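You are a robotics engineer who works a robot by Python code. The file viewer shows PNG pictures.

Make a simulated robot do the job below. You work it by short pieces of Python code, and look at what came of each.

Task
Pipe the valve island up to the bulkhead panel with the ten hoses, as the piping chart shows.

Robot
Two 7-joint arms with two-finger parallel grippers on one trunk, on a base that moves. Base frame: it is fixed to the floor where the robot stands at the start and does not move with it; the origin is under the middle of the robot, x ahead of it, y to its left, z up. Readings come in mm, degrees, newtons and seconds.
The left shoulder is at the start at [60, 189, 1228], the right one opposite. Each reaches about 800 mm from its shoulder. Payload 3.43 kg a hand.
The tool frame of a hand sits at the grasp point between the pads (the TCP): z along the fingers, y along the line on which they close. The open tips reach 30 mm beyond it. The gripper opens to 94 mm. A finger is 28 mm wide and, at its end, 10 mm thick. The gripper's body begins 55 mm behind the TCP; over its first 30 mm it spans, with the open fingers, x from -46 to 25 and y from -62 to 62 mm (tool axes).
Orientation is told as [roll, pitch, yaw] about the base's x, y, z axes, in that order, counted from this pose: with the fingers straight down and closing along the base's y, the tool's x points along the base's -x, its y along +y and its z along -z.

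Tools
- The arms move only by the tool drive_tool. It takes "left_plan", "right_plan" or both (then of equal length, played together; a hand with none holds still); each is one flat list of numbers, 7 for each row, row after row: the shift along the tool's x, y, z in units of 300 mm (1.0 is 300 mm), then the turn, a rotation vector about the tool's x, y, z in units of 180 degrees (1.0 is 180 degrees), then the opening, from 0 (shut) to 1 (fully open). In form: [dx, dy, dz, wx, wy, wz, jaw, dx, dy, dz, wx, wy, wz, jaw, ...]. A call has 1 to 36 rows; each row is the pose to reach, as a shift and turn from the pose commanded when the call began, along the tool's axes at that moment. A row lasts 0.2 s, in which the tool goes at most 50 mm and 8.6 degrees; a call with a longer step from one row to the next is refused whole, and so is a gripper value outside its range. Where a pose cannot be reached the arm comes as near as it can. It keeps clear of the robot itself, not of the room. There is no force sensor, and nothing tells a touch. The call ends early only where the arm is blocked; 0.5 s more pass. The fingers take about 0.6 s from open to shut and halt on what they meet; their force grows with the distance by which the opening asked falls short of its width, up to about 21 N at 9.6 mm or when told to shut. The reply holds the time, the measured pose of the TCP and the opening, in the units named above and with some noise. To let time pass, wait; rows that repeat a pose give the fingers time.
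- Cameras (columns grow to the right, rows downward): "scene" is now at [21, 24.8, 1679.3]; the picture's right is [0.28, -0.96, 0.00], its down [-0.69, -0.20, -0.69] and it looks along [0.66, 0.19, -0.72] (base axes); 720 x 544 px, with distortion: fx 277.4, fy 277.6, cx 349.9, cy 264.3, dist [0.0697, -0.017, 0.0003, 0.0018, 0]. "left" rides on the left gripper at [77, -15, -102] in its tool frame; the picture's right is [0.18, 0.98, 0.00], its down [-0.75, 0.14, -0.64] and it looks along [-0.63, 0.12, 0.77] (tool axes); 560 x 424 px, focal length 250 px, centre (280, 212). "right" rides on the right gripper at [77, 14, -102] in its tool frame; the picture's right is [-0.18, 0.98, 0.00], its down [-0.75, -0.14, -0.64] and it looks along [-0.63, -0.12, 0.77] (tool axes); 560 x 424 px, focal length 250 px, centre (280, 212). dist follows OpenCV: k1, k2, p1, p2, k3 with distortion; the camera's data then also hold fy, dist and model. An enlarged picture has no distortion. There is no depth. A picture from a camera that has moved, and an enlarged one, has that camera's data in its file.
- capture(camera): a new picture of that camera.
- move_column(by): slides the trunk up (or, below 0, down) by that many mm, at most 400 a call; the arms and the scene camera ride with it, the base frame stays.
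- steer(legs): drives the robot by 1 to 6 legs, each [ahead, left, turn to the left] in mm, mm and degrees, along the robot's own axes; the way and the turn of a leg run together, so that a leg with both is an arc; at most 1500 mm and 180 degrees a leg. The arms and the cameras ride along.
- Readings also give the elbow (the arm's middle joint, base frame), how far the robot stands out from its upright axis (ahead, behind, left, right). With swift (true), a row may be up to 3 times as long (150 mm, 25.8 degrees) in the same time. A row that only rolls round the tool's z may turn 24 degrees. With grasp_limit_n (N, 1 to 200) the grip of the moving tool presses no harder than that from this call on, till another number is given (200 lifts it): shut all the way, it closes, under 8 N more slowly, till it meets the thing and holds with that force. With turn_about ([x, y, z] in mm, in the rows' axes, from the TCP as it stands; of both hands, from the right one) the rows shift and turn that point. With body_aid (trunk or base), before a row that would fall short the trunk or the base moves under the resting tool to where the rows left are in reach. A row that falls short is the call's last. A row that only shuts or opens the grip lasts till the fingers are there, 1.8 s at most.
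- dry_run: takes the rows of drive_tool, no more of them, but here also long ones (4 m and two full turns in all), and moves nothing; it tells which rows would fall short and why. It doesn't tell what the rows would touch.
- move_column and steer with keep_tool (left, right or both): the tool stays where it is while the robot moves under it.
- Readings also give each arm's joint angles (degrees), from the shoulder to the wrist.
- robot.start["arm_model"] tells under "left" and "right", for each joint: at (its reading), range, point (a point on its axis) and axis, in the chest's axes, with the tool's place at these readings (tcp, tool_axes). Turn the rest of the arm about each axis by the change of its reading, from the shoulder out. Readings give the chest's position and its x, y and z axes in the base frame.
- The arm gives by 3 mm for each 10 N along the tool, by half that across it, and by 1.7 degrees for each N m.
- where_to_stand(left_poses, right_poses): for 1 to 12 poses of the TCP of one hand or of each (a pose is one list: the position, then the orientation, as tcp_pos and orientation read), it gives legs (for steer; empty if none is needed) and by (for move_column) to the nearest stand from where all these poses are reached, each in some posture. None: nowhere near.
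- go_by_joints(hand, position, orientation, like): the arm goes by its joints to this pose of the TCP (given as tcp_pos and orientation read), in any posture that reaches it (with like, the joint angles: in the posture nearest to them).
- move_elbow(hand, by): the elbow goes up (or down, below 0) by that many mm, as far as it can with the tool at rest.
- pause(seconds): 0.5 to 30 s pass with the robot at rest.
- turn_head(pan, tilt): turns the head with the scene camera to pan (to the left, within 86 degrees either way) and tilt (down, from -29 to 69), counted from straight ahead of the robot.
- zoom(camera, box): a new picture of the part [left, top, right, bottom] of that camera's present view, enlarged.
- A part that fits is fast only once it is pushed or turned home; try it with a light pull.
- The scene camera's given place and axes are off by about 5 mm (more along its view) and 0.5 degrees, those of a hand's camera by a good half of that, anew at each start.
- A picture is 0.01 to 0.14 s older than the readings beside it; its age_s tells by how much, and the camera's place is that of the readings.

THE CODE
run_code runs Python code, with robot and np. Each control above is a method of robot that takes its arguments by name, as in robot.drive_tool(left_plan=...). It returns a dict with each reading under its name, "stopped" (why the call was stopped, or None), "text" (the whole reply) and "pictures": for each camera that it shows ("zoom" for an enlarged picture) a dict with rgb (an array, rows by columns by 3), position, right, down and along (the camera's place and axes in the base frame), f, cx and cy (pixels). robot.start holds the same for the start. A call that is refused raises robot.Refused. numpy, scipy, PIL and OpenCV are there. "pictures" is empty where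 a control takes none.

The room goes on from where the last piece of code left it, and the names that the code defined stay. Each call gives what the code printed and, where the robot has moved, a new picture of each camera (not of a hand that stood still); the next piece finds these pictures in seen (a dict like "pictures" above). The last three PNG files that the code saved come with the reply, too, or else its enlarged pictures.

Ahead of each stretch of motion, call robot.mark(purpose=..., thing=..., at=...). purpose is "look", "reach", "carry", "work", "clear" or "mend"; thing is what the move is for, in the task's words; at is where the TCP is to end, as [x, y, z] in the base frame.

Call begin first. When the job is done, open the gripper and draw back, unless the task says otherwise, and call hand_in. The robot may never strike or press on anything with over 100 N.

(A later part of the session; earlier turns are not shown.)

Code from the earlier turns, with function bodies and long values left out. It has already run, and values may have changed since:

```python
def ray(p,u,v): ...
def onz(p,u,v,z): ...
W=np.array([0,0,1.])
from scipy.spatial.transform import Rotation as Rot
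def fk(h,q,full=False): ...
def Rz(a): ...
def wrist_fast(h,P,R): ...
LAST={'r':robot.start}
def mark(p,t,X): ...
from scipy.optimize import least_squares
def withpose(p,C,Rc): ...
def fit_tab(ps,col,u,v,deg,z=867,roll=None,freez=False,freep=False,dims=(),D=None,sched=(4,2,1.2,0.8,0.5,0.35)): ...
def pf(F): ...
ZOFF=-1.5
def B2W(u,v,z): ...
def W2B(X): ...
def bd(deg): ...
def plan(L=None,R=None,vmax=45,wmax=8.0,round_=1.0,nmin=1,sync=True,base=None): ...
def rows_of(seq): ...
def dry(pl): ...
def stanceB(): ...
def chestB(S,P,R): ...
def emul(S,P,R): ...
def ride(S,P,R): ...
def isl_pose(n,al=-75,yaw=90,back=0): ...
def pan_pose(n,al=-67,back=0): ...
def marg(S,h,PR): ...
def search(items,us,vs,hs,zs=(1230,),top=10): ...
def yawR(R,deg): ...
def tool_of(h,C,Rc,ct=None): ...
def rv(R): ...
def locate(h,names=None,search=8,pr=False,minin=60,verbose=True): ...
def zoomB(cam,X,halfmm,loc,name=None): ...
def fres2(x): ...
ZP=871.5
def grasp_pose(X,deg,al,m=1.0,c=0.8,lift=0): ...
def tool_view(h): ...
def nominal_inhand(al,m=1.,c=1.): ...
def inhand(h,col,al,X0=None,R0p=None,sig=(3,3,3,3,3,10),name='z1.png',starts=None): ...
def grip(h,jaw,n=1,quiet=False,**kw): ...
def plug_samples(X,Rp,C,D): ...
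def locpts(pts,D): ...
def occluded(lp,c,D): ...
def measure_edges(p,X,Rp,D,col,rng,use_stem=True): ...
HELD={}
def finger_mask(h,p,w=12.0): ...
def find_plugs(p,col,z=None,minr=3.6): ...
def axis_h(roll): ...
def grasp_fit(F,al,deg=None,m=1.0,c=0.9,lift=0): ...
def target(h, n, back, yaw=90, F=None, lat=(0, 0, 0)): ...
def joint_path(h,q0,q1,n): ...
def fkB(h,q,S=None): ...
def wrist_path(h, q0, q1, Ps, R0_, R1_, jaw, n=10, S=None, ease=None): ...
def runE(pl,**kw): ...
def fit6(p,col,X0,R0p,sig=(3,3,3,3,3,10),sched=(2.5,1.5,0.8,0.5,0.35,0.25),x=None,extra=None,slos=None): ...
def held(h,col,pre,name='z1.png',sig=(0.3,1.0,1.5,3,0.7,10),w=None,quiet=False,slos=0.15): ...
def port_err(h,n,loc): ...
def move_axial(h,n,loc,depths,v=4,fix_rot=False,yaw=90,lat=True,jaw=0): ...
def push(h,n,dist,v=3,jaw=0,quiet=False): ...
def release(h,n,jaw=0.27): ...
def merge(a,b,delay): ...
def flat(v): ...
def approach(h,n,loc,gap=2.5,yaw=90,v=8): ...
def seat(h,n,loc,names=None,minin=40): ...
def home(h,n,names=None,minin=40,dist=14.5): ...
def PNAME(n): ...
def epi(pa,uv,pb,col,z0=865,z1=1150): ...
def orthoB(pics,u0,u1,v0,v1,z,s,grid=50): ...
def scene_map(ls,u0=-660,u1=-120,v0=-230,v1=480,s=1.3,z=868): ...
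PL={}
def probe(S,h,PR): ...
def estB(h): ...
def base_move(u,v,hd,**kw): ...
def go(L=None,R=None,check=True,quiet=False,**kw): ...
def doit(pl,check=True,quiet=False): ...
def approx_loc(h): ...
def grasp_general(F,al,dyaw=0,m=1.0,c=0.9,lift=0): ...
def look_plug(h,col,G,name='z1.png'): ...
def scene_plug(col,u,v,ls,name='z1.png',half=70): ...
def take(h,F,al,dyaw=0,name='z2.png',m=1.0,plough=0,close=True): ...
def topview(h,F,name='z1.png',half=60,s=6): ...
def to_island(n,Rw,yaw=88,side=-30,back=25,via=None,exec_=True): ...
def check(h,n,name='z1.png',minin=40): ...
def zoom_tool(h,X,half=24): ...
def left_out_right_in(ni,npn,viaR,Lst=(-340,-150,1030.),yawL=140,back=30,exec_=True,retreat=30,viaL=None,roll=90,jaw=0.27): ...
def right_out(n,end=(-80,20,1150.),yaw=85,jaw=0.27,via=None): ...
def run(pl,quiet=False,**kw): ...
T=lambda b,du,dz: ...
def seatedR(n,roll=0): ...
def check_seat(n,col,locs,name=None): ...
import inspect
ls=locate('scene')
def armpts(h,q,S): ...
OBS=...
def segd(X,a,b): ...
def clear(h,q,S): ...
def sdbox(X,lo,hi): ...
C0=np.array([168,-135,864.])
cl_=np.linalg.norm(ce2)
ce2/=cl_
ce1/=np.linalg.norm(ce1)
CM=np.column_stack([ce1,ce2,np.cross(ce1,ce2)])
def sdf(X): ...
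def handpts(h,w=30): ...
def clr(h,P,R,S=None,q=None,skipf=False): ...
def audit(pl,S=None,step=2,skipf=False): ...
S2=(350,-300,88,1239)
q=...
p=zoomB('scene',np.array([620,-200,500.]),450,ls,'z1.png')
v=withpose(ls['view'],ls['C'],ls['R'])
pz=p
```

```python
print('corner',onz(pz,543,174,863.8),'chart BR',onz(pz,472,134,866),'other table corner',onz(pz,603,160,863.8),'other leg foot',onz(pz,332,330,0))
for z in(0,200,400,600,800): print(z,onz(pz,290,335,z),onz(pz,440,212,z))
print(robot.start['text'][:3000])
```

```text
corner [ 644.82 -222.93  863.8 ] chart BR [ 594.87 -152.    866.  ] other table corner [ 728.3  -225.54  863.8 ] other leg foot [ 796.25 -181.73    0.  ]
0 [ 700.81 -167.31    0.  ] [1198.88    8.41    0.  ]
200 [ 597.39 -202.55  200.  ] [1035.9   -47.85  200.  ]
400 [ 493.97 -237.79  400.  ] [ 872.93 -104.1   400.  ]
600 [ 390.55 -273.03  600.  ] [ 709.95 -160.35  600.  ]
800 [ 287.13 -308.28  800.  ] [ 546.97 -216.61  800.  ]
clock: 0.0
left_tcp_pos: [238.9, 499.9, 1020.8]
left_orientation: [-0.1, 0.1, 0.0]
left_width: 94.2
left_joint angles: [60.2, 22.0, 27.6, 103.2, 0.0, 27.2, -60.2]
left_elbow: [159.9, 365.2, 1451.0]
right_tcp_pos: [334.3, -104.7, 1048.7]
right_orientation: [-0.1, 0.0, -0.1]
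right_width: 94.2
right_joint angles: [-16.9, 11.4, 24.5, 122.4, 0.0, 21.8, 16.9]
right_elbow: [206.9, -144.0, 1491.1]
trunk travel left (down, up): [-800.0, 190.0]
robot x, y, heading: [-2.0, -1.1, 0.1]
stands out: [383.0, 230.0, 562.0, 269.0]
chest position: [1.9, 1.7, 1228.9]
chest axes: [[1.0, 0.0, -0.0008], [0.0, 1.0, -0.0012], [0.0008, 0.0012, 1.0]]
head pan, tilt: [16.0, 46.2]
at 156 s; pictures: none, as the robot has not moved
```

```python
print('chest front',onz(v,370,343,1140))
S2=(320,-300,82,1239)
GL=grasp_general(PL['H2a'],-79,lift=25);GR=grasp_general(PL['H2b'],-75,lift=25)
for h,G in(('left',GL),('right',GR)): print(h,marg(S2,h,G),probe(S2,h,G),probe(S2,h,(G[0]-25*W,G[1])))
def pitchR(R,deg):
    # swing the fingers forward (toward +v) by deg
    return Rot.from_rotvec(np.radians(deg)*np.array([1.,0,0])).as_matrix()@R
def unride(S,P,R): return emul(S,P,R)
for z,pt in((1180,30),(1180,45),(1200,45),(1200,60)):
    PL_=(np.array([270,110,z],float),pitchR(GL[1],pt));PR_=(np.array([520,110,z],float),pitchR(GR[1],pt*0.7))
    for h,PR in(('left',PL_),('right',PR_)):
        m,q=marg(S2,h,PR);print(z,pt,h,int(m),np.round(q) if q is not None else None,np.round(unride(S2,*PR)[0]),np.round(clr(h,*PR,S2,q)[0]))
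```

```text
chest front [ -85.41 -322.76 1140.  ]
left (np.float64(6.744826011482417), array([-15.02,  44.  ,  47.94,  50.5 ,  -4.57,  48.12, 165.26])) ok ok
right (np.float64(12.299225431007066), array([ -26.45,   74.  ,  -11.16,   83.75,   19.29,   42.7 , -135.32])) ([[0.0, 75.0, 0.0]], 0.0) ([[0.0, 75.0, 0.0]], 0.0)
1180 30 left 18 [-23.   8.   3. 127. 145. -32.  21.] [-368. -107. 1180.] 84.0
1180 30 right 13 [  -2.   11.   10.  110.   17.   41. -159.] [-130.  -30. 1180.] 102.0
1180 45 left 16 [ -29.   -1.   16.  130.  -74.   28. -116.] [-368. -107. 1180.] 62.0
1180 45 right 12 [  -1.   17.   -9.  130. -152.  -26.    8.] [-130.  -30. 1180.] 100.0
1200 45 left 15 [ -29.   -1.   10.  131.  -67.   30. -124.] [-368. -107. 1200.] 82.0
1200 45 right 8 [  -1.   17.  -14.  130. -155.  -30.   12.] [-130.  -30. 1200.] 115.0
1200 60 left 11 [ -35.   -4.   19.  136. -101.   39.  -84.] [-368. -107. 1200.] 59.0
1200 60 right 20 [  -0.    2.    9.  127. -133.  -19.  -12.] [-130.  -30. 1200.] 103.0
at 156 s; pictures: scene
```

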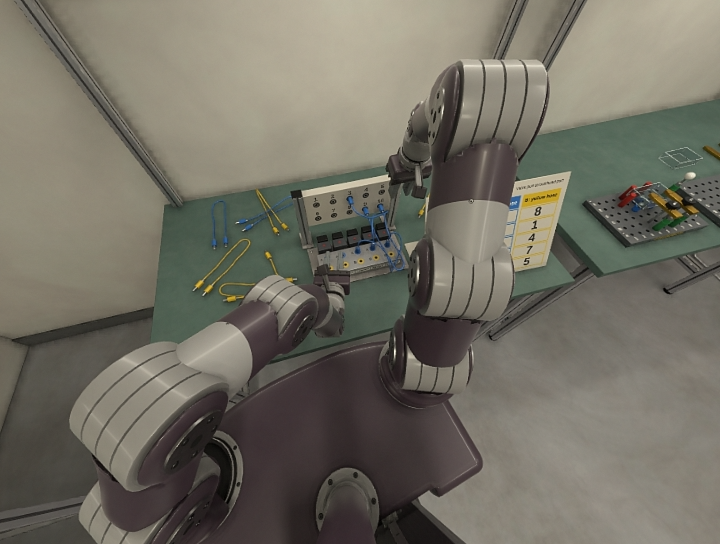

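```python
STL=(np.array([275,100,1180.]),pitchR(GL[1],15));STR=(np.array([540,110,1185.]),pitchR(Rz(-25)@GR[1],12))
for h,PR in(('left',STL),('right',STR)):
    m,q=marg(S2,h,PR);print(h,int(m),np.round(q),np.round(unride(S2,*PR)[0]),clr(h,*PR,S2,q))
L0=unride(S2,*STL);R0_=unride(S2,*STR)
Pl0,Rl0=estB('left');print(Pl0)
q0=np.array(LAST['r']['left_joint angles']);q1=marg(stanceB(),'left',L0)[1];print(q0,q1)
wpL=wrist_path('left',q0,q1,[Pl0,Pl0+np.array([-70,-25,50]),L0[0]],Rl0,L0[1],0.32)
Pr0,Rr0=estB('right')
pl=plan(L=wpL,R=[(R0_[0],R0_[1],0.32)],base={h:estB(h) for h in('left','right')},vmax=45)
audit(pl);d=dry(pl)
```

```text
left -2 [-20.  20. -12. 125. 166. -45.  -2.] [-360. -115. 1180.] (np.float64(68.74894150282081), 'chart')
right 6 [   3.   26.  -14.  119.   20.   48. -139.] [-111.  -23. 1185.] (np.float64(102.35306959166168), 'chart')
[ -95.  -35. 1000.]
[-57.3  33.9  71.1  62.   33.9 -66.7 172.5] [-20.44  20.   -11.65 125.11 166.47 -44.93  -2.27]
left 0:m3/i69 2:m17/i78 4:m32/i89 6:m47/i109 8:m47/i143 10:m44/i177 12:m40/p205 14:m26/p215 16:m7/p252 17:m-2/p280
right 0:m19/c58 2:m20/c82 4:m20/p96 6:m19/p102 8:m17/p109 10:m15/p119 12:m13/p126 14:m10/p133 16:m8/p143 17:m6/p148
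hand-hand min 67 at 10
dry 17 rows: every row is in reach
at 156 s; pictures: scene
```

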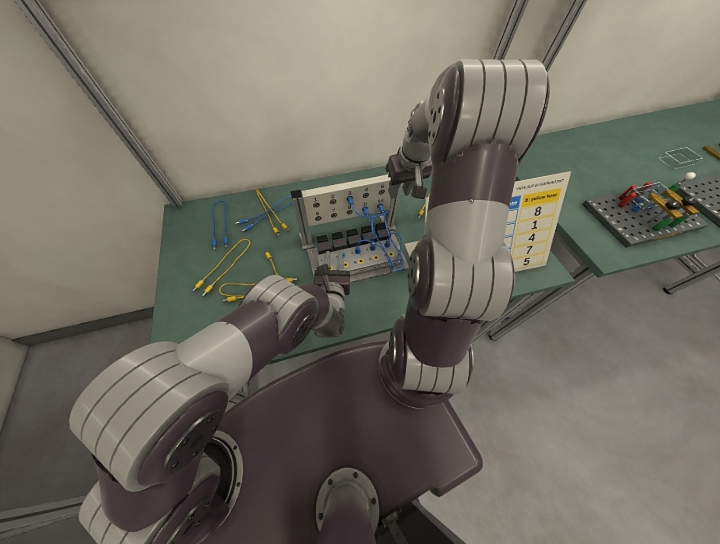

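```python
src=inspect.getsource(wrist_fast).replace('def wrist_fast(h,P,R):','def wrist_nf(h,P,R):').replace('164-abs(b5)','110-abs(b5)').replace('55-b6,b6+115','55-b6,b6+115')
exec(src)
def marg(S,h,PR): return wrist_nf(h,*chestB(S,*PR))
def jpose(h,P,w,S,q2=25):
    # tool pose at TCP P with wrist joints w
    def f(y): return np.r_[fkB(h,np.r_[y,w],S)[0]-P,(y[1]-q2)*0.3]
    y=least_squares(f,[0,q2,10,100.]).x;q=np.r_[y,w];return (np.array(P,float),fkB(h,q,S)[1]),q
STL,q1=jpose('left',(275,100,1180),(0,35,160),S2,15);print(q1,marg(S2,'left',STL),STL[1][:,2])
L0=unride(S2,*STL)
wpL=wrist_path('left',q0,q1,[Pl0,Pl0+np.array([-70,-25,50]),L0[0]],Rl0,L0[1],0.32)
STR,q1r=jpose('right',(560,110,1185),(10,38,-125),S2,20);print(q1r,marg(S2,'right',STR),STR[1][:,2]);R0_=unride(S2,*STR)
pl=plan(L=wpL,R=[(R0_[0],R0_[1],0.32)],base={h:estB(h) for h in('left','right')},vmax=45)
audit(pl);d=dry(pl)
```

```text
[-14.76  15.    -9.25 129.36   0.    35.   160.  ] (np.float64(11.845001331031227), array([-14.81,  -4.  ,  26.01, 109.25,  -0.14,  38.82, 160.15])) [ 0.07  0.16 -0.99]
[   1.86   20.     -9.38  121.21   10.     38.   -125.  ] (np.float64(16.91091821878753), array([   1.88,   17.  ,   -3.53,  118.22,   10.09,   38.09, -125.07])) [-0.08  0.2  -0.98]
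left 0:m3/i69 2:m6/i77 4:m10/i88 6:m16/i107 8:m17/i137 10:m20/i180 12:m6/t226 14:m9/t254 16:m11/t282
right 0:m19/c58 2:m20/c81 4:m21/p96 6:m21/p101 8:m21/p108 10:m20/p117 12:m19/p125 14:m18/p131 16:m16/p139
hand-hand min 130 at 8
dry 16 rows: left hand would fall short: row 12, 13, 14, 15, 16 (row 12: the arm can't take that pose from this posture; short by 8.0 mm and 1.0 degrees; another posture of the arm reaches the last pose; with body_aid the robot looks for a place from which the rows are in reach)
at 156 s; pictures: scene
```

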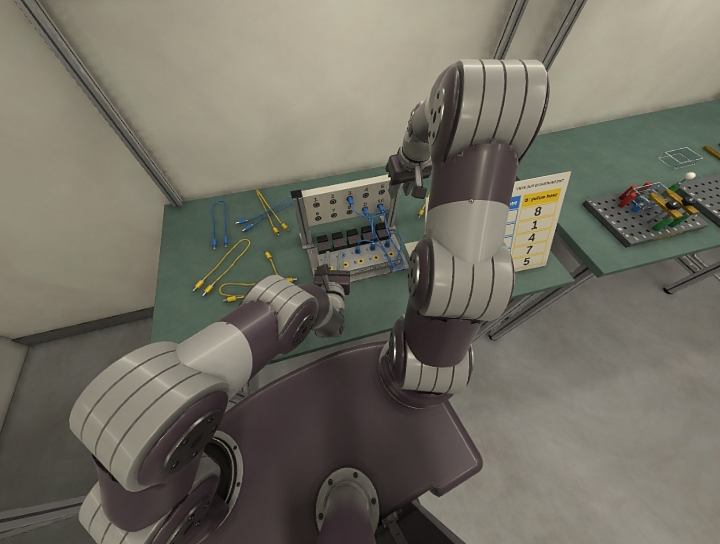

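```python
def jpath(h,keys,jaw,S=None,n=5,R0=None,R1=None):
    # keys: [(P,(j5,j6,j7),q2)...]; wrist joints run evenly between keys
    S=S or stanceB();out=[];qs=[jpose(h,P,w,S,q2)[1] for P,w,q2 in keys]
    E0=rv(R0@fkB(h,qs[0],S)[1].T) if R0 is not None else np.zeros(3);E1=rv(R1@fkB(h,qs[-1],S)[1].T) if R1 is not None else np.zeros(3)
    for k in range(len(keys)-1):
        for t in np.linspace(0,1,n+1)[1:]:
            P=np.array(keys[k][0],float)*(1-t)+np.array(keys[k+1][0],float)*t;q=qs[k]*(1-t)+qs[k+1]*t
            (P,R),_=jpose(h,P,q[4:],S,q[1]);E=(E0*(1-t) if k==0 else 0)+(E1*t if k==len(keys)-2 else 0)
            out.append((P,Rot.from_rotvec(np.radians(E+np.zeros(3))).as_matrix()@R,jaw))
    return out
wpL=jpath('left',[(Pl0,q0[4:],q0[1]),(Pl0+np.array([-120,-30,80]),(0,-30,157),20),(L0[0],(0,35,160),15)],0.32,R0=Rl0)
pl=plan(L=wpL,R=[(R0_[0],R0_[1],0.32)],base={h:estB(h) for h in('left','right')},vmax=45)
audit(pl);d=dry(pl)
```

```text
left 0:m3/i69 2:m7/i76 4:m12/i89 6:m15/i110 8:m15/i146 10:m14/i189 12:m13/t227 14:m12/t255 16:m11/t282
right 0:m19/c58 2:m20/c81 4:m21/p96 6:m21/p101 8:m21/p108 10:m20/p117 12:m19/p125 14:m18/p131 16:m16/p139
hand-hand min 130 at 8
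dry 16 rows: left hand would fall short: row 12 (row 12: the arm can't take that pose from this posture; short by 6.0 mm and 1.0 degrees; another posture of the arm reaches the last pose; with body_aid the robot looks for a place from which the rows are in reach)
at 156 s; pictures: scene
```

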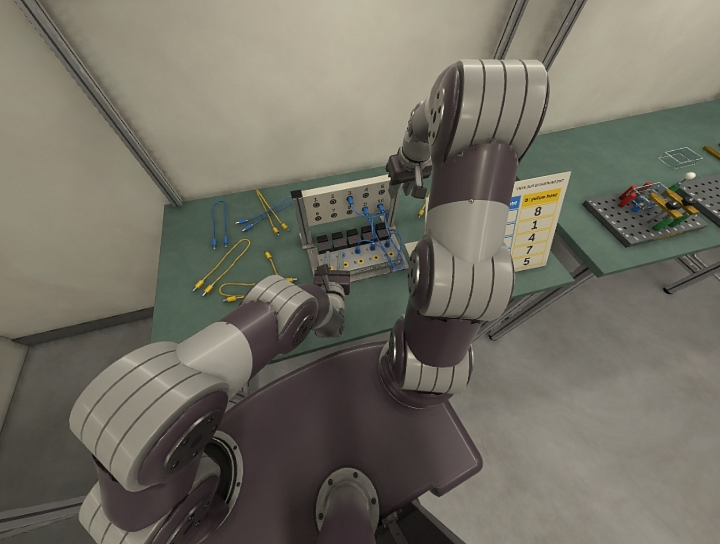

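```python
for mid,w in(((-120,-10,70),(0,-25,140)),((-120,-10,70),(-15,-25,150)),((-120,-10,70),(15,-25,140)),((-100,0,50),(0,-10,150))):
    wpL=jpath('left',[(Pl0,q0[4:],q0[1]),(Pl0+np.array(mid),w,20),(L0[0],(0,35,160),15)],0.32,R0=Rl0)
    pl=plan(L=wpL,R=[(R0_[0],R0_[1],0.32)],base={h:estB(h) for h in('left','right')},vmax=45)
    d=dry(pl)
    if 'every row' in d['text']: audit(pl);break
```

```text
dry 16 rows: left hand would fall short: row 12, 13, 14, 15, 16 (row 12: the arm can't take that pose from this posture; short by 6.0 mm and 1.0 degrees; another posture of the arm reaches the last pose; with body_aid the robot looks for a place from which the rows are in reach)
dry 16 rows: every row is in reach
left 0:m3/i69 2:m8/i75 4:m13/i86 6:m15/i105 8:m21/i135 10:m20/p176 12:m20/p218 14:m15/t253 16:m11/t282
right 0:m19/c58 2:m20/c81 4:m21/p96 6:m21/p101 8:m21/p108 10:m20/p117 12:m19/p125 14:m18/p131 16:m16/p139
hand-hand min 117 at 9
at 156 s; pictures: scene
```

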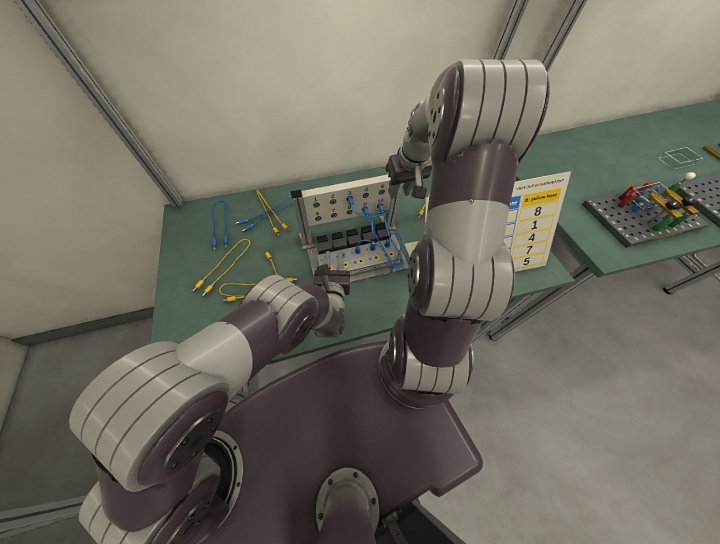

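```python
mark('reach','yellow hose behind the chart',B2W(*GL[0]))
r=runE(pl)
assert not r['stopped']
r=base_move(*S2[:3])
print(r['text'][:200])
```

```text
left B [-360.63 -116.34 1177.3 ] o [-3.6, 9.1, -146.0] w 29.8 q [-15.  -4.  25. 112.  -1.  37. 162.]
right B [ -93.23  -18.14 1181.2 ] o [-12.4, -0.4, -175.4] w 29.8 q [   2.    1.   25.  104.   10.   40. -125.]
base [-193.78 -481.25] 100.0 chest z 1241.2 t 160.0 stopped None
  err left [-0.37 -1.56 -2.5 ] [-0.12  0.17  0.46]
  err right [-0.93 -0.94 -3.6 ] [ 0.21 -0.1   0.14]
left B [ 277.55   98.4  1176.1 ] o [-3.1, 9.0, -163.9] w 29.8 q [-15.  -4.  25. 112.   0.  38. 161.]
right B [ 563.01  108.85 1180.7 ] o [-12.4, -0.5, 166.6] w 29.8 q [   2.    1.   25.  104.   10.   40. -125.]
base [ 320.78 -296.04] 81.9 chest z 1241.5 t 163.6 stopped None
clock: 163.6
left_tcp_pos: [992.1, 119.4, 1174.6]
left_orientation: [-3.1, 9.0, -163.9]
left_width: 29.8
left_joint angles: [-15.2, -4.2, 25.0, 112.0, 0.0, 37.6, 161.1]
left_elbow: [779.5, -29.7, 1537
at 164 s; pictures: scene, right, left
```

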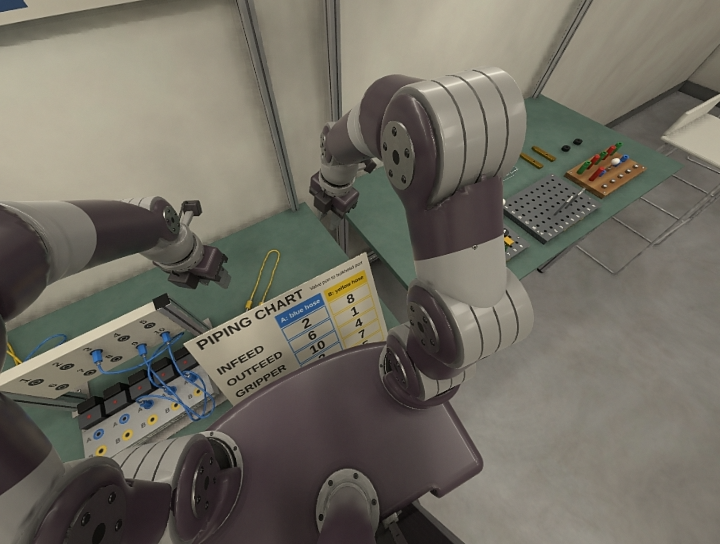

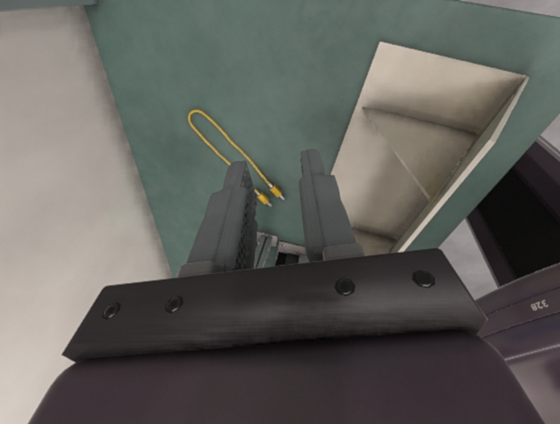

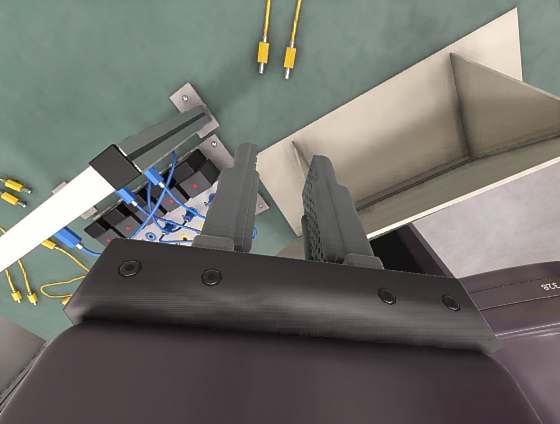

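```python
loc=approx_loc('left');p=zoomB('left',np.array([298,150,871.]),60,loc);print(np.round(find_plugs(p,'y'),1))
GL=grasp_general(PL['H2a'],-79,lift=25)
Pl0,Rl0=estB('left')
pl=plan(L=[(np.array([292,170,1060.]),pitchR(GL[1],5),0.32),(GL[0]+30*W,GL[1],0.32),(GL[0],GL[1],0.32,18)],base={'left':(Pl0,Rl0)},vmax=42)
audit(pl,skipf=True,step=1);d=dry(pl)
if 'every row' in d['text']:
    mark('reach','yellow hose plug',B2W(*GL[0]));runE(pl)
    F=look_plug('left','y',PL['H2a'])
```

```text
[[280.9 167.8 228.4 315.1]
 [309.9 142.5 228.9 308.1]]
left 0:m10/c105 1:m8/c81 2:m6/c68 3:m5/p62 4:m4/p54 5:m5/p57 6:m6/p60 7:m6/p61 8:m6/p61
dry 8 rows: every row is in reach
left B [296.22 178.56 919.  ] o [-0.3, -11.4, -162.5] w 29.8 q [-15.  52.  26.  72.  -6.  41. 167.]
right B [ 561.94  107.14 1181.7 ] o [-12.4, -0.4, 166.6] w 29.8 q [   2.    1.   25.  104.   10.   40. -125.]
base [ 320.78 -296.04] 81.9 chest z 1241.5 t 165.7 stopped None
  err left [-0.8  -0.38 -2.43] [-0.11  0.48 -0.03]
X [283.39 167.96 871.28] deg 229.0 roll 30.1 pitch -0.4 med 0.009 [158] score 152
at 166 s; pictures: scene, left, z1.png
```

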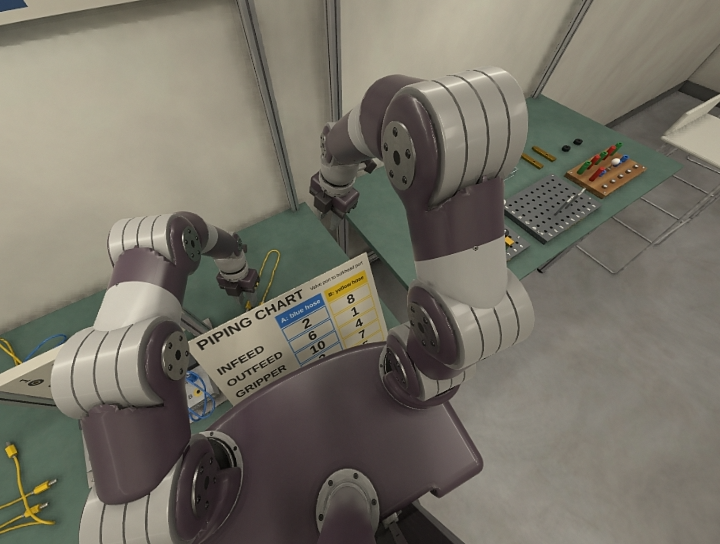

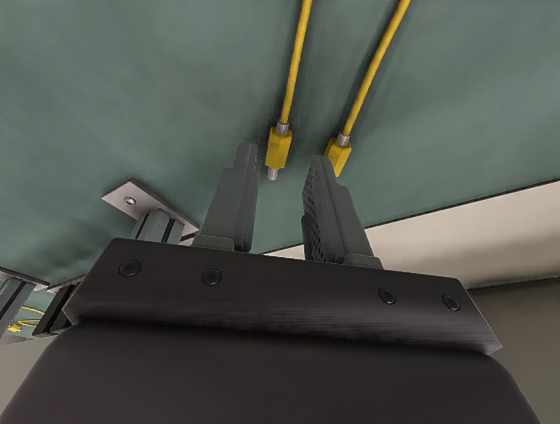

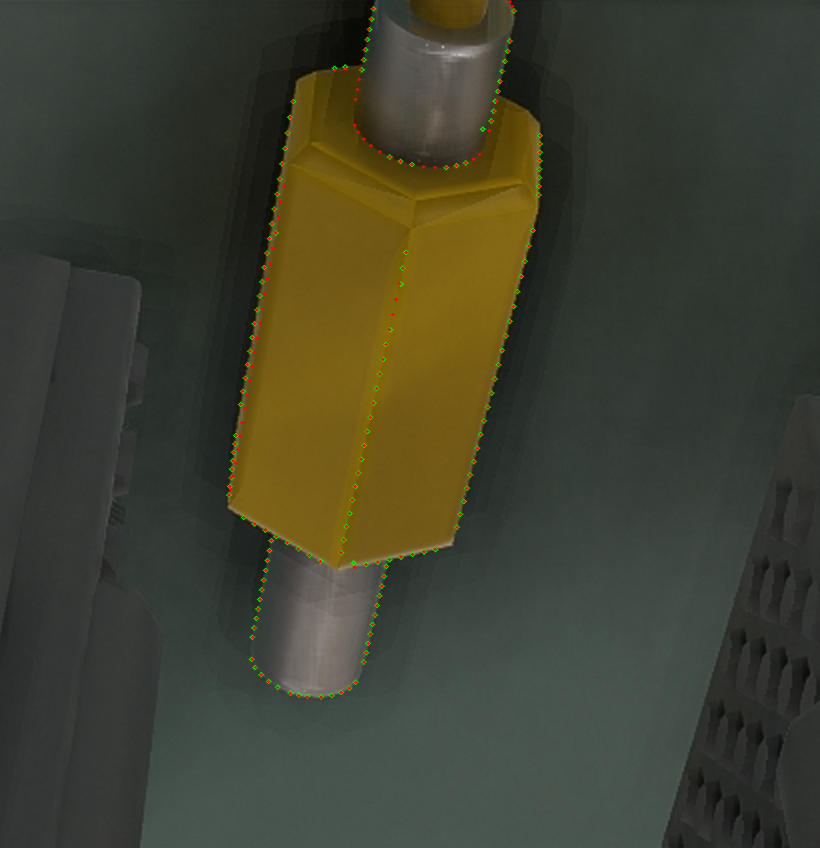

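```python
take('left',F,-79)
```

```text
dry 2 rows: every row is in reach
inhand left dx [ 0.03 -1.25  0.36  0.06  0.09 -0.  ] X [-15.39   0.03  29.98] tip [-30.11   0.05  32.86] alpha -78.9 med 0.007 n 165 score 157
left B [294.2  184.36 894.8 ] o [-0.1, -10.9, -162.3] w 12.0 q [-15.  56.  26.  68.  -6.  39. 166.]
right B [ 562.02  107.19 1181.6 ] o [-12.4, -0.5, 166.6] w 29.8 q [   2.    1.   25.  104.   10.   40. -125.]
base [ 320.78 -296.04] 81.9 chest z 1241.4 t 167.0 stopped None
held left dx [-0.06  0.66  0.28 -0.1   0.17  3.52] X [-15.8   -0.06  29.39] tip [-30.52  -0.02  32.24] alpha -79.0 med 0.023 n 81 score 56
at 167 s; pictures: scene, left, z2.png
```

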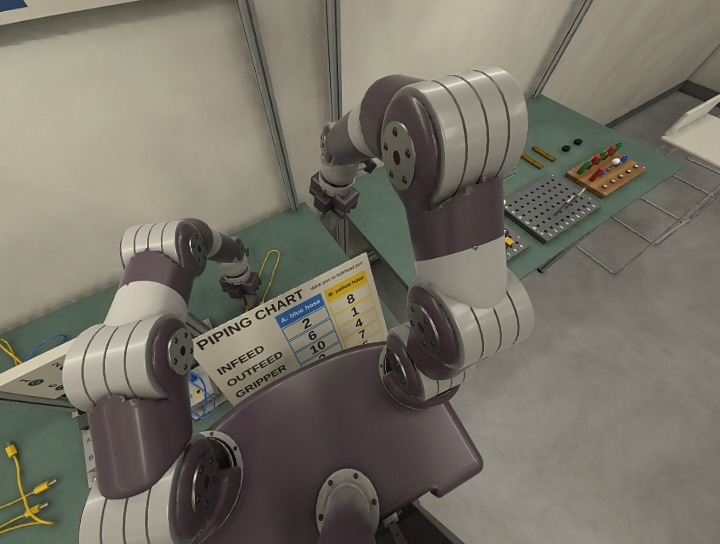

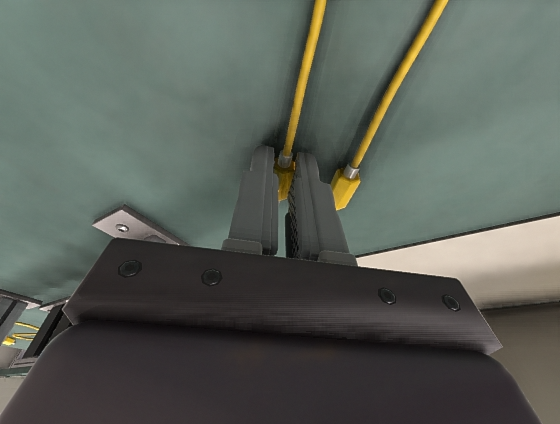

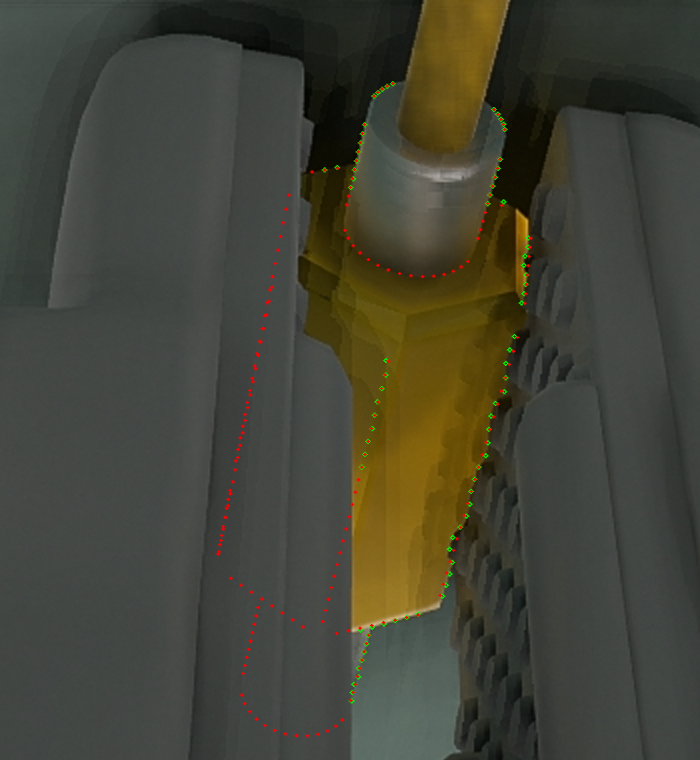

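```python
def hh(PL_,PR_,S=None):
    S=S or stanceB();A,B_=handpts('left',12),handpts('right');X=PL_[0]+A[:,:3]@PL_[1].T;Y=PR_[0]+B_[:,:3]@PR_[1].T;ra,rb=A[:,3],B_[:,3]
    t=np.linspace(0,1,6)[:,None]
    ql=marg(S,'left',PL_)[1];qr=marg(S,'right',PR_)[1]
    if ql is not None: p_=armpts('left',ql,S)[0];X=np.r_[X,p_[3]*(1-t)+p_[5]*t];ra=np.r_[ra,np.full(6,50.)]
    if qr is not None: p_=armpts('right',qr,S)[0];Y=np.r_[Y,p_[3]*(1-t)+p_[5]*t];rb=np.r_[rb,np.full(6,50.)]
    return (np.linalg.norm(X[:,None]-Y[None],axis=2)-ra[:,None]-rb[None]).min()
Pl0,Rl0=estB('left');S=stanceB()
Gb=dict(PL['H2b']);Gb['X']=Gb['X']+np.array([-0.2,4.4,0]);GR=grasp_general(Gb,-75)
res=[]
for u in range(140,260,20):
  for v_ in range(200,320,20):
    for z in(915,960):
      for dy in(0,-20,-40):
        for pt in(0,10,20):
          PR=(np.array([u,v_,z],float),pitchR(Rz(dy)@Rl0,pt));m,q=marg(S,'left',PR)
          if m<5: continue
          c=clr('left',*PR,S,q,True)[0];c2=min(hh(PR,GR),hh(PR,(GR[0]+40*W,GR[1])))
          res.append((min(c,c2,35)-0.05*np.linalg.norm(PR[0]-Pl0)-0.05*pt,u,v_,z,dy,pt,int(m),int(c),int(c2)))
res.sort(reverse=True)
for x in res[:15]: print(np.round(x,1))
```

```text
[ 28.8 200.  260.  915.    0.    0.    8.   51.   38. ]
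[ 28.1 200.  280.  915.  -20.    0.    7.   47.   42. ]
[ 28.1 200.  280.  915.  -40.    0.   13.   42.   37. ]
[ 28.1 200.  260.  960.    0.    0.    5.   52.   38. ]
[ 28. 180. 260. 915.   0.   0.   9.  40.  53.]
[ 27.6 200.  280.  915.    0.   10.   14.   41.   39. ]
[ 27.5 200.  280.  960.  -40.    0.   10.   42.   40. ]
[ 27.5 220.  300.  915.    0.   10.   12.   60.   37. ]
[ 27.4 200.  300.  915.  -40.    0.    8.   59.   48. ]
[ 27.4 180.  280.  915.  -20.    0.    8.   38.   54. ]
[ 27.4 180.  280.  915.  -40.    0.   14.   42.   51. ]
[ 27.3 180.  260.  960.    0.    0.    6.   40.   53. ]
[ 27. 200. 280. 960.   0.  10.  14.  60.  42.]
[ 26.9 200.  300.  915.    0.   10.   14.   53.   50. ]
[ 26.9 200.  300.  915.  -20.   10.   20.   53.   41. ]
at 167 s; pictures: none, as the robot has not moved
```

```python
LA=(np.array([200,275,916.]),Rz(-10)@Rl0)
Rw=(np.array([370,165,1010.]),pitchR(Rz(-6)@GR[1],4))
pl=plan(L=[(Pl0+np.array([-8,8,18]),Rl0,0,14),(LA[0],LA[1],0,25)],R=[(np.array([440,150,1110.]),pitchR(Rz(-12)@GR[1],8),0.32),(Rw[0],Rw[1],0.32)],base={h:estB(h) for h in('left','right')},vmax=38)
audit(pl,skipf=True,step=1);d=dry(pl)
if 'every row' in d['text']:
    mark('reach','second plug of the yellow hose',B2W(*GR[0]));runE(pl)
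    loc=approx_loc('right');p=zoomB('right',np.array([310,150,871.]),70,loc,'z1.png');print(np.round(find_plugs(p,'y'),1))
```

```text
left 0:m6/p62 1:m7/p61 2:m8/p59 3:m10/p61 4:m13/p61 5:m12/p61 6:m10/p61 7:m8/p58 8:m6/p53
right 0:m18/c121 1:m17/c111 2:m16/c103 3:m14/c96 4:m12/c91 5:m12/c84 6:m13/c80 7:m13/c84 8:m13/c91
hand-hand min 86 at 8
dry 8 rows: every row is in reach
left B [199.24 275.07 913.9 ] o [0.1, -10.8, -172.6] w 12.0 q [ -1.  66.  17.  55.  -9.  51. 145.]
right B [ 369.36  168.14 1007.4 ] o [-2.8, -12.3, -168.2] w 29.8 q [ -22.   41.   25.   74.   17.   45. -132.]
base [ 320.78 -296.04] 81.9 chest z 1242.0 t 169.8 stopped None
  err left [-0.76  0.07 -2.1 ] [-0.17  0.06 -0.14]
  err right [-0.64  3.14 -2.6 ] [-0.17 -0.13  0.06]
[[310.5 136.3 241.6 398.6]]
at 170 s; pictures: scene, right, left, z1.png
```

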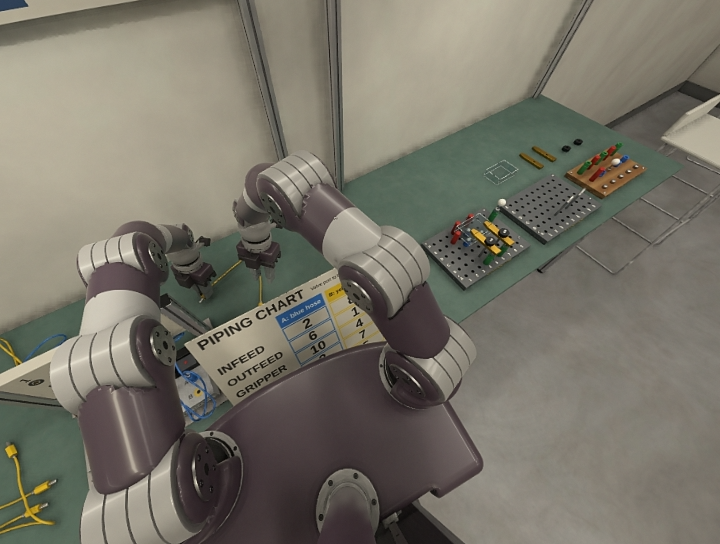

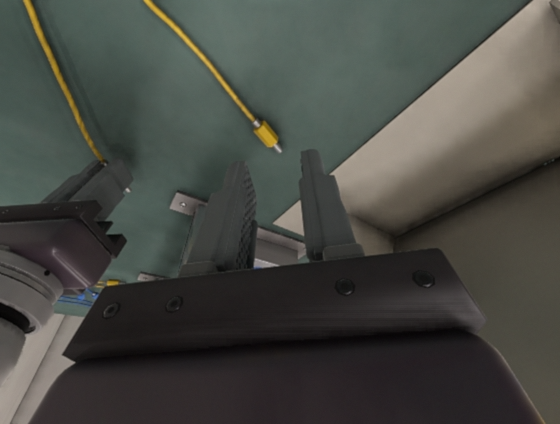

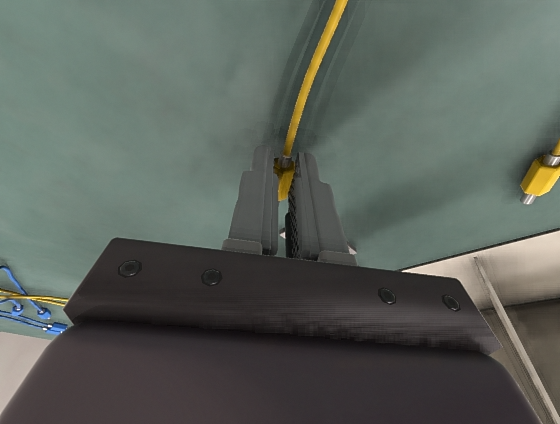

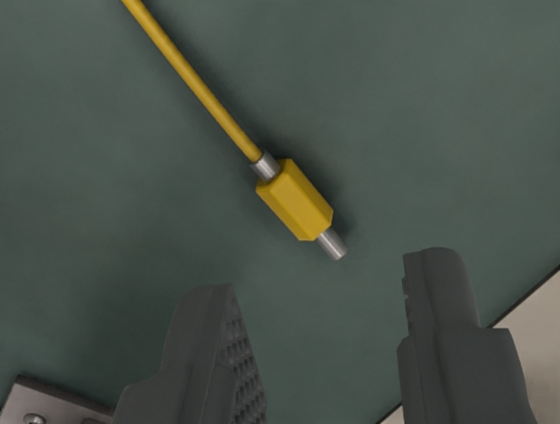

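```python
def pre(h,col,u,v_,al,half=70,vmax=40,via=None,ex=True,dyaw=0):
    loc=approx_loc(h);p=zoomB(h,np.array([u,v_,871.]),half,loc);c=find_plugs(p,col);c=min(c,key=lambda c:np.hypot(c[0]-u,c[1]-v_))
    p=zoomB(h,np.array([c[0],c[1],871.]),30,loc);F=max([fit_tab([p],col,c[0],c[1],c[2],z=ZP-0.5,roll=ro,sched=(3,1.5,.8,.5)) for ro in(0,30)],key=lambda F:F['score']);pf(F);F['col']=col
    G=grasp_general(F,al,dyaw,lift=25)
    pl=plan(**{h[0].upper():(via or [])+[(G[0]+25*W,G[1],0.32),(G[0],G[1],0.32,18)]},base={h:estB(h)},vmax=vmax);audit(pl,skipf=True)
    o='left' if h=='right' else 'right';Gd=(G[0]-25*W,G[1]);print('hh',hh(*((estB(o),Gd) if h=='right' else (Gd,estB(o)))))
    d=dry(pl)
    if ex and 'every row' in d['text']:
        mark('reach',dict(y='yellow',b='blue')[col]+' hose plug',B2W(*Gd[0]));runE(pl);return look_plug(h,col,F)
    return F
F=pre('right','y',310,136,-75,ex=False)
```

```text
X [312.15 137.36 871.  ] deg 247.5 roll 34.4 pitch -0.0 med 0.039 [192] score 136
right 0:m13/c91 2:m9/p103 4:m5/p82 5:m6/p81
hh 25.64513682000539
dry 5 rows: every row is in reach
at 170 s; pictures: scene, 1348_zoom.png, 1349_zoom.png
```

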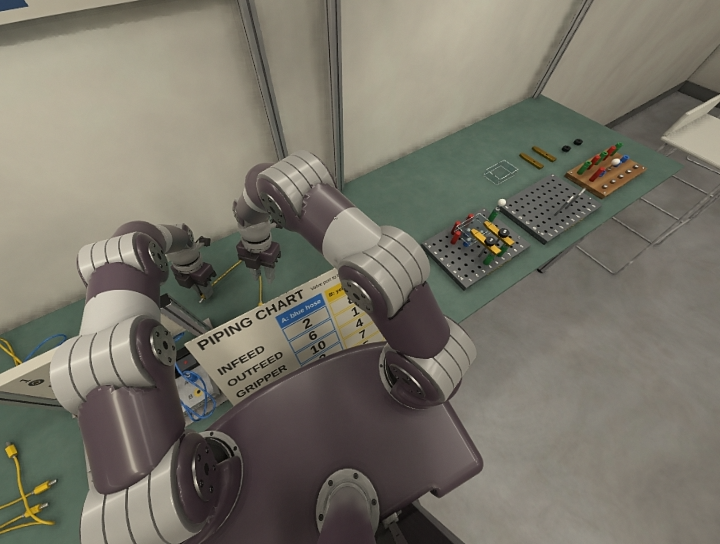

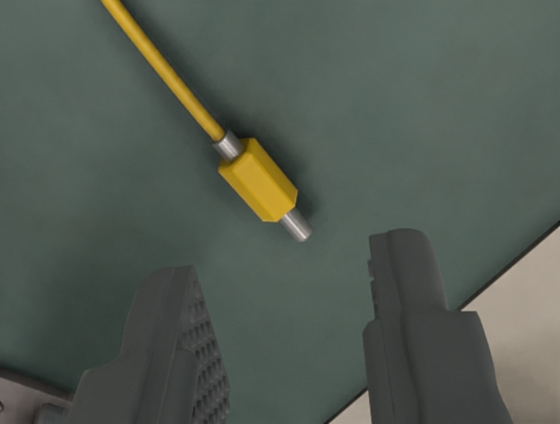

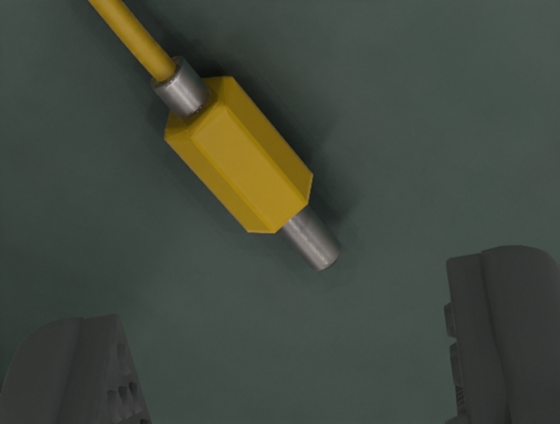

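```python
F=pre('right','y',312,137,-75)
```

```text
X [312.15 137.38 871.  ] deg 247.5 roll 34.4 pitch -0.0 med 0.038 [194] score 135
right 0:m13/c91 2:m9/p103 4:m5/p82 5:m6/p81
hh 25.638167564827572
dry 5 rows: every row is in reach
left B [198.93 275.   913.8 ] o [0.1, -10.8, -172.6] w 12.0 q [ -1.  66.  17.  55.  -9.  51. 145.]
right B [320.21 160.17 918.2 ] o [0.0, -14.9, -143.9] w 29.8 q [ -29.   62.   21.   57.   13.   52. -146.]
base [ 320.78 -296.04] 81.9 chest z 1242.0 t 171.7 stopped None
  err right [-0.47  2.2  -3.72] [ 0.09 -0.04  0.01]
X [311.82 138.12 871.95] deg 247.5 roll 36.9 pitch -0.5 med 0.012 [174] score 166
at 172 s; pictures: scene, right, z1.png
```

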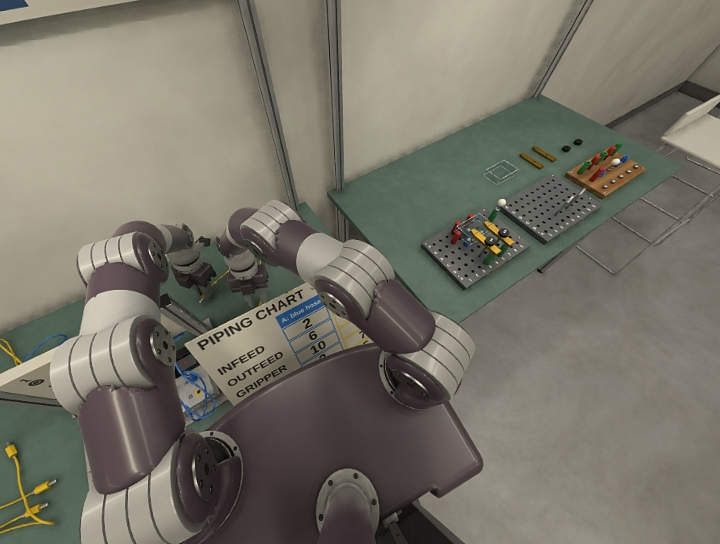

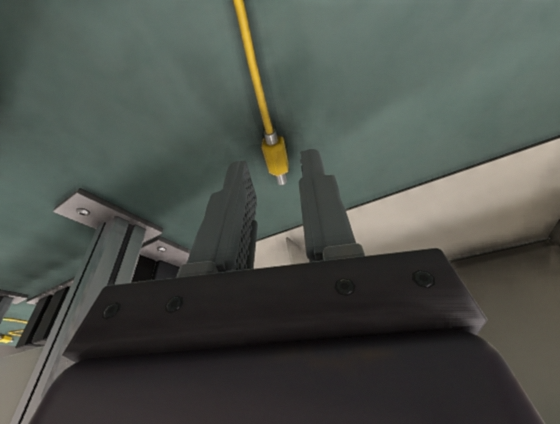

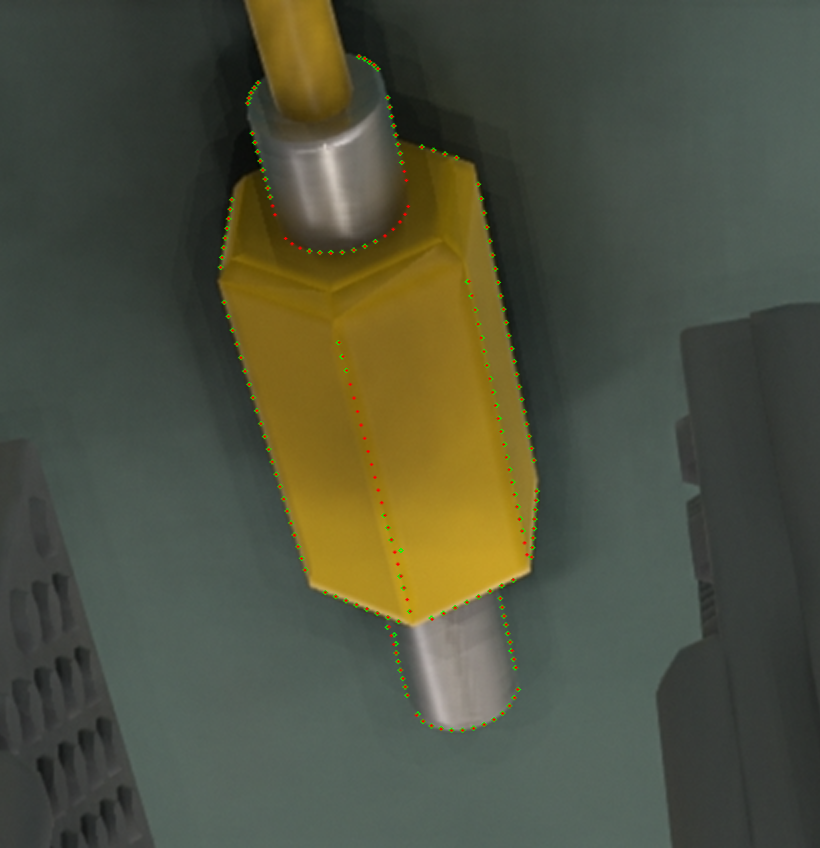

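```python
take('right',F,-75)
```

```text
dry 2 rows: every row is in reach
inhand right dx [-0.42  0.14 -0.32 -0.16  0.04  0.11] X [-14.58  -0.43  30.46] tip [-29.08  -0.43  34.3 ] alpha -75.2 med 0.010 n 162 score 156
left B [198.96 275.13 913.7 ] o [0.1, -10.8, -172.6] w 12.0 q [ -1.  66.  17.  55.  -9.  51. 145.]
right B [319.18 160.71 895.4 ] o [0.2, -14.6, -144.0] w 12.3 q [ -29.   66.   21.   55.   13.   50. -146.]
base [ 320.78 -296.04] 81.9 chest z 1242.0 t 173.9 stopped None
held right dx [ 0.33 -0.01  0.04  0.21  0.2   5.26] X [-14.62   0.33  30.48] tip [-29.11   0.38  34.37] alpha -75.0 med 0.015 n 65 score 54
at 174 s; pictures: scene, right, z2.png
```

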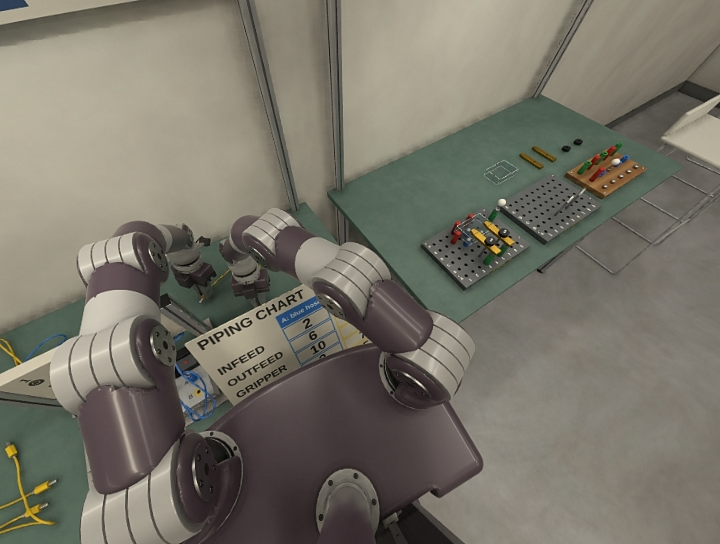

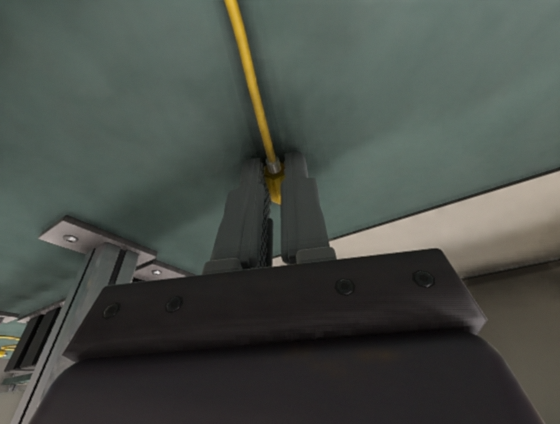

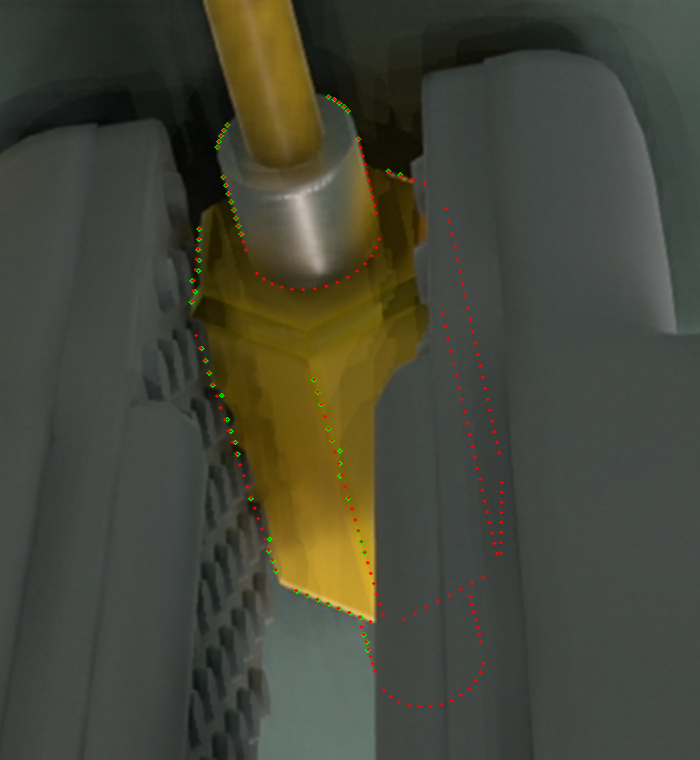

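```python
lsA=locate('scene',minin=40)
pA=zoomB('scene',np.array([80,10,950.]),110,lsA,'z1.png')
S=stanceB();Pl0,Rl0=estB('left');Pr0,Rr0=estB('right');ql=np.array(LAST['r']['left_joint angles']);qr=np.array(LAST['r']['right_joint angles'])
wpL=jpath('left',[(Pl0,ql[4:],ql[1]),((215,262,1020),(-8,42,146),50),((240,215,1150),(-5,20,148),30),((250,150,1255),(0,-20,150),10)],0,R0=Rl0,n=3)
wpR=jpath('right',[(Pr0,qr[4:],qr[1]),((360,165,1010),(12,42,-130),50),((440,160,1150),(8,36,-100),25),((480,130,1255),(5,25,-65),5)],0,R0=Rr0,n=3)
pl=plan(L=wpL,R=wpR,base={h:estB(h) for h in('left','right')},vmax=38)
audit(pl,skipf=True,step=1);d=dry(pl)
print(pl['right'][-1][1]@HELD['right']['R'][:,2],pl['left'][-1][1]@HELD['left']['R'][:,2])
S3=(-96,-505,100,1241)
for h in('left','right'): print(ride(S3,*pl[h][-1][:2])[0])
```

```text
Traceback (most recent call last):
  File "code116", line 1, in <module>
    lsA=locate('scene',minin=40)
  File "code28", line 9, in locate
    o=see_ports(h,names or ALLP,view,search,t,pr,minin);ob=view_obs(t)
  File "code19", line 42, in see_ports
    OBS.append(dict(cam=cam,tag=tag,n=n,pos=np.array(p['position']),R=camR(p),d=dirc,inl=d['inl']))
    ^^^^^^^^^^
AttributeError: 'numpy.ndarray' object has no attribute 'append'
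at 174 s; pictures: 1365_zoom.png, 1366_zoom.png, 1367_zoom.png
```

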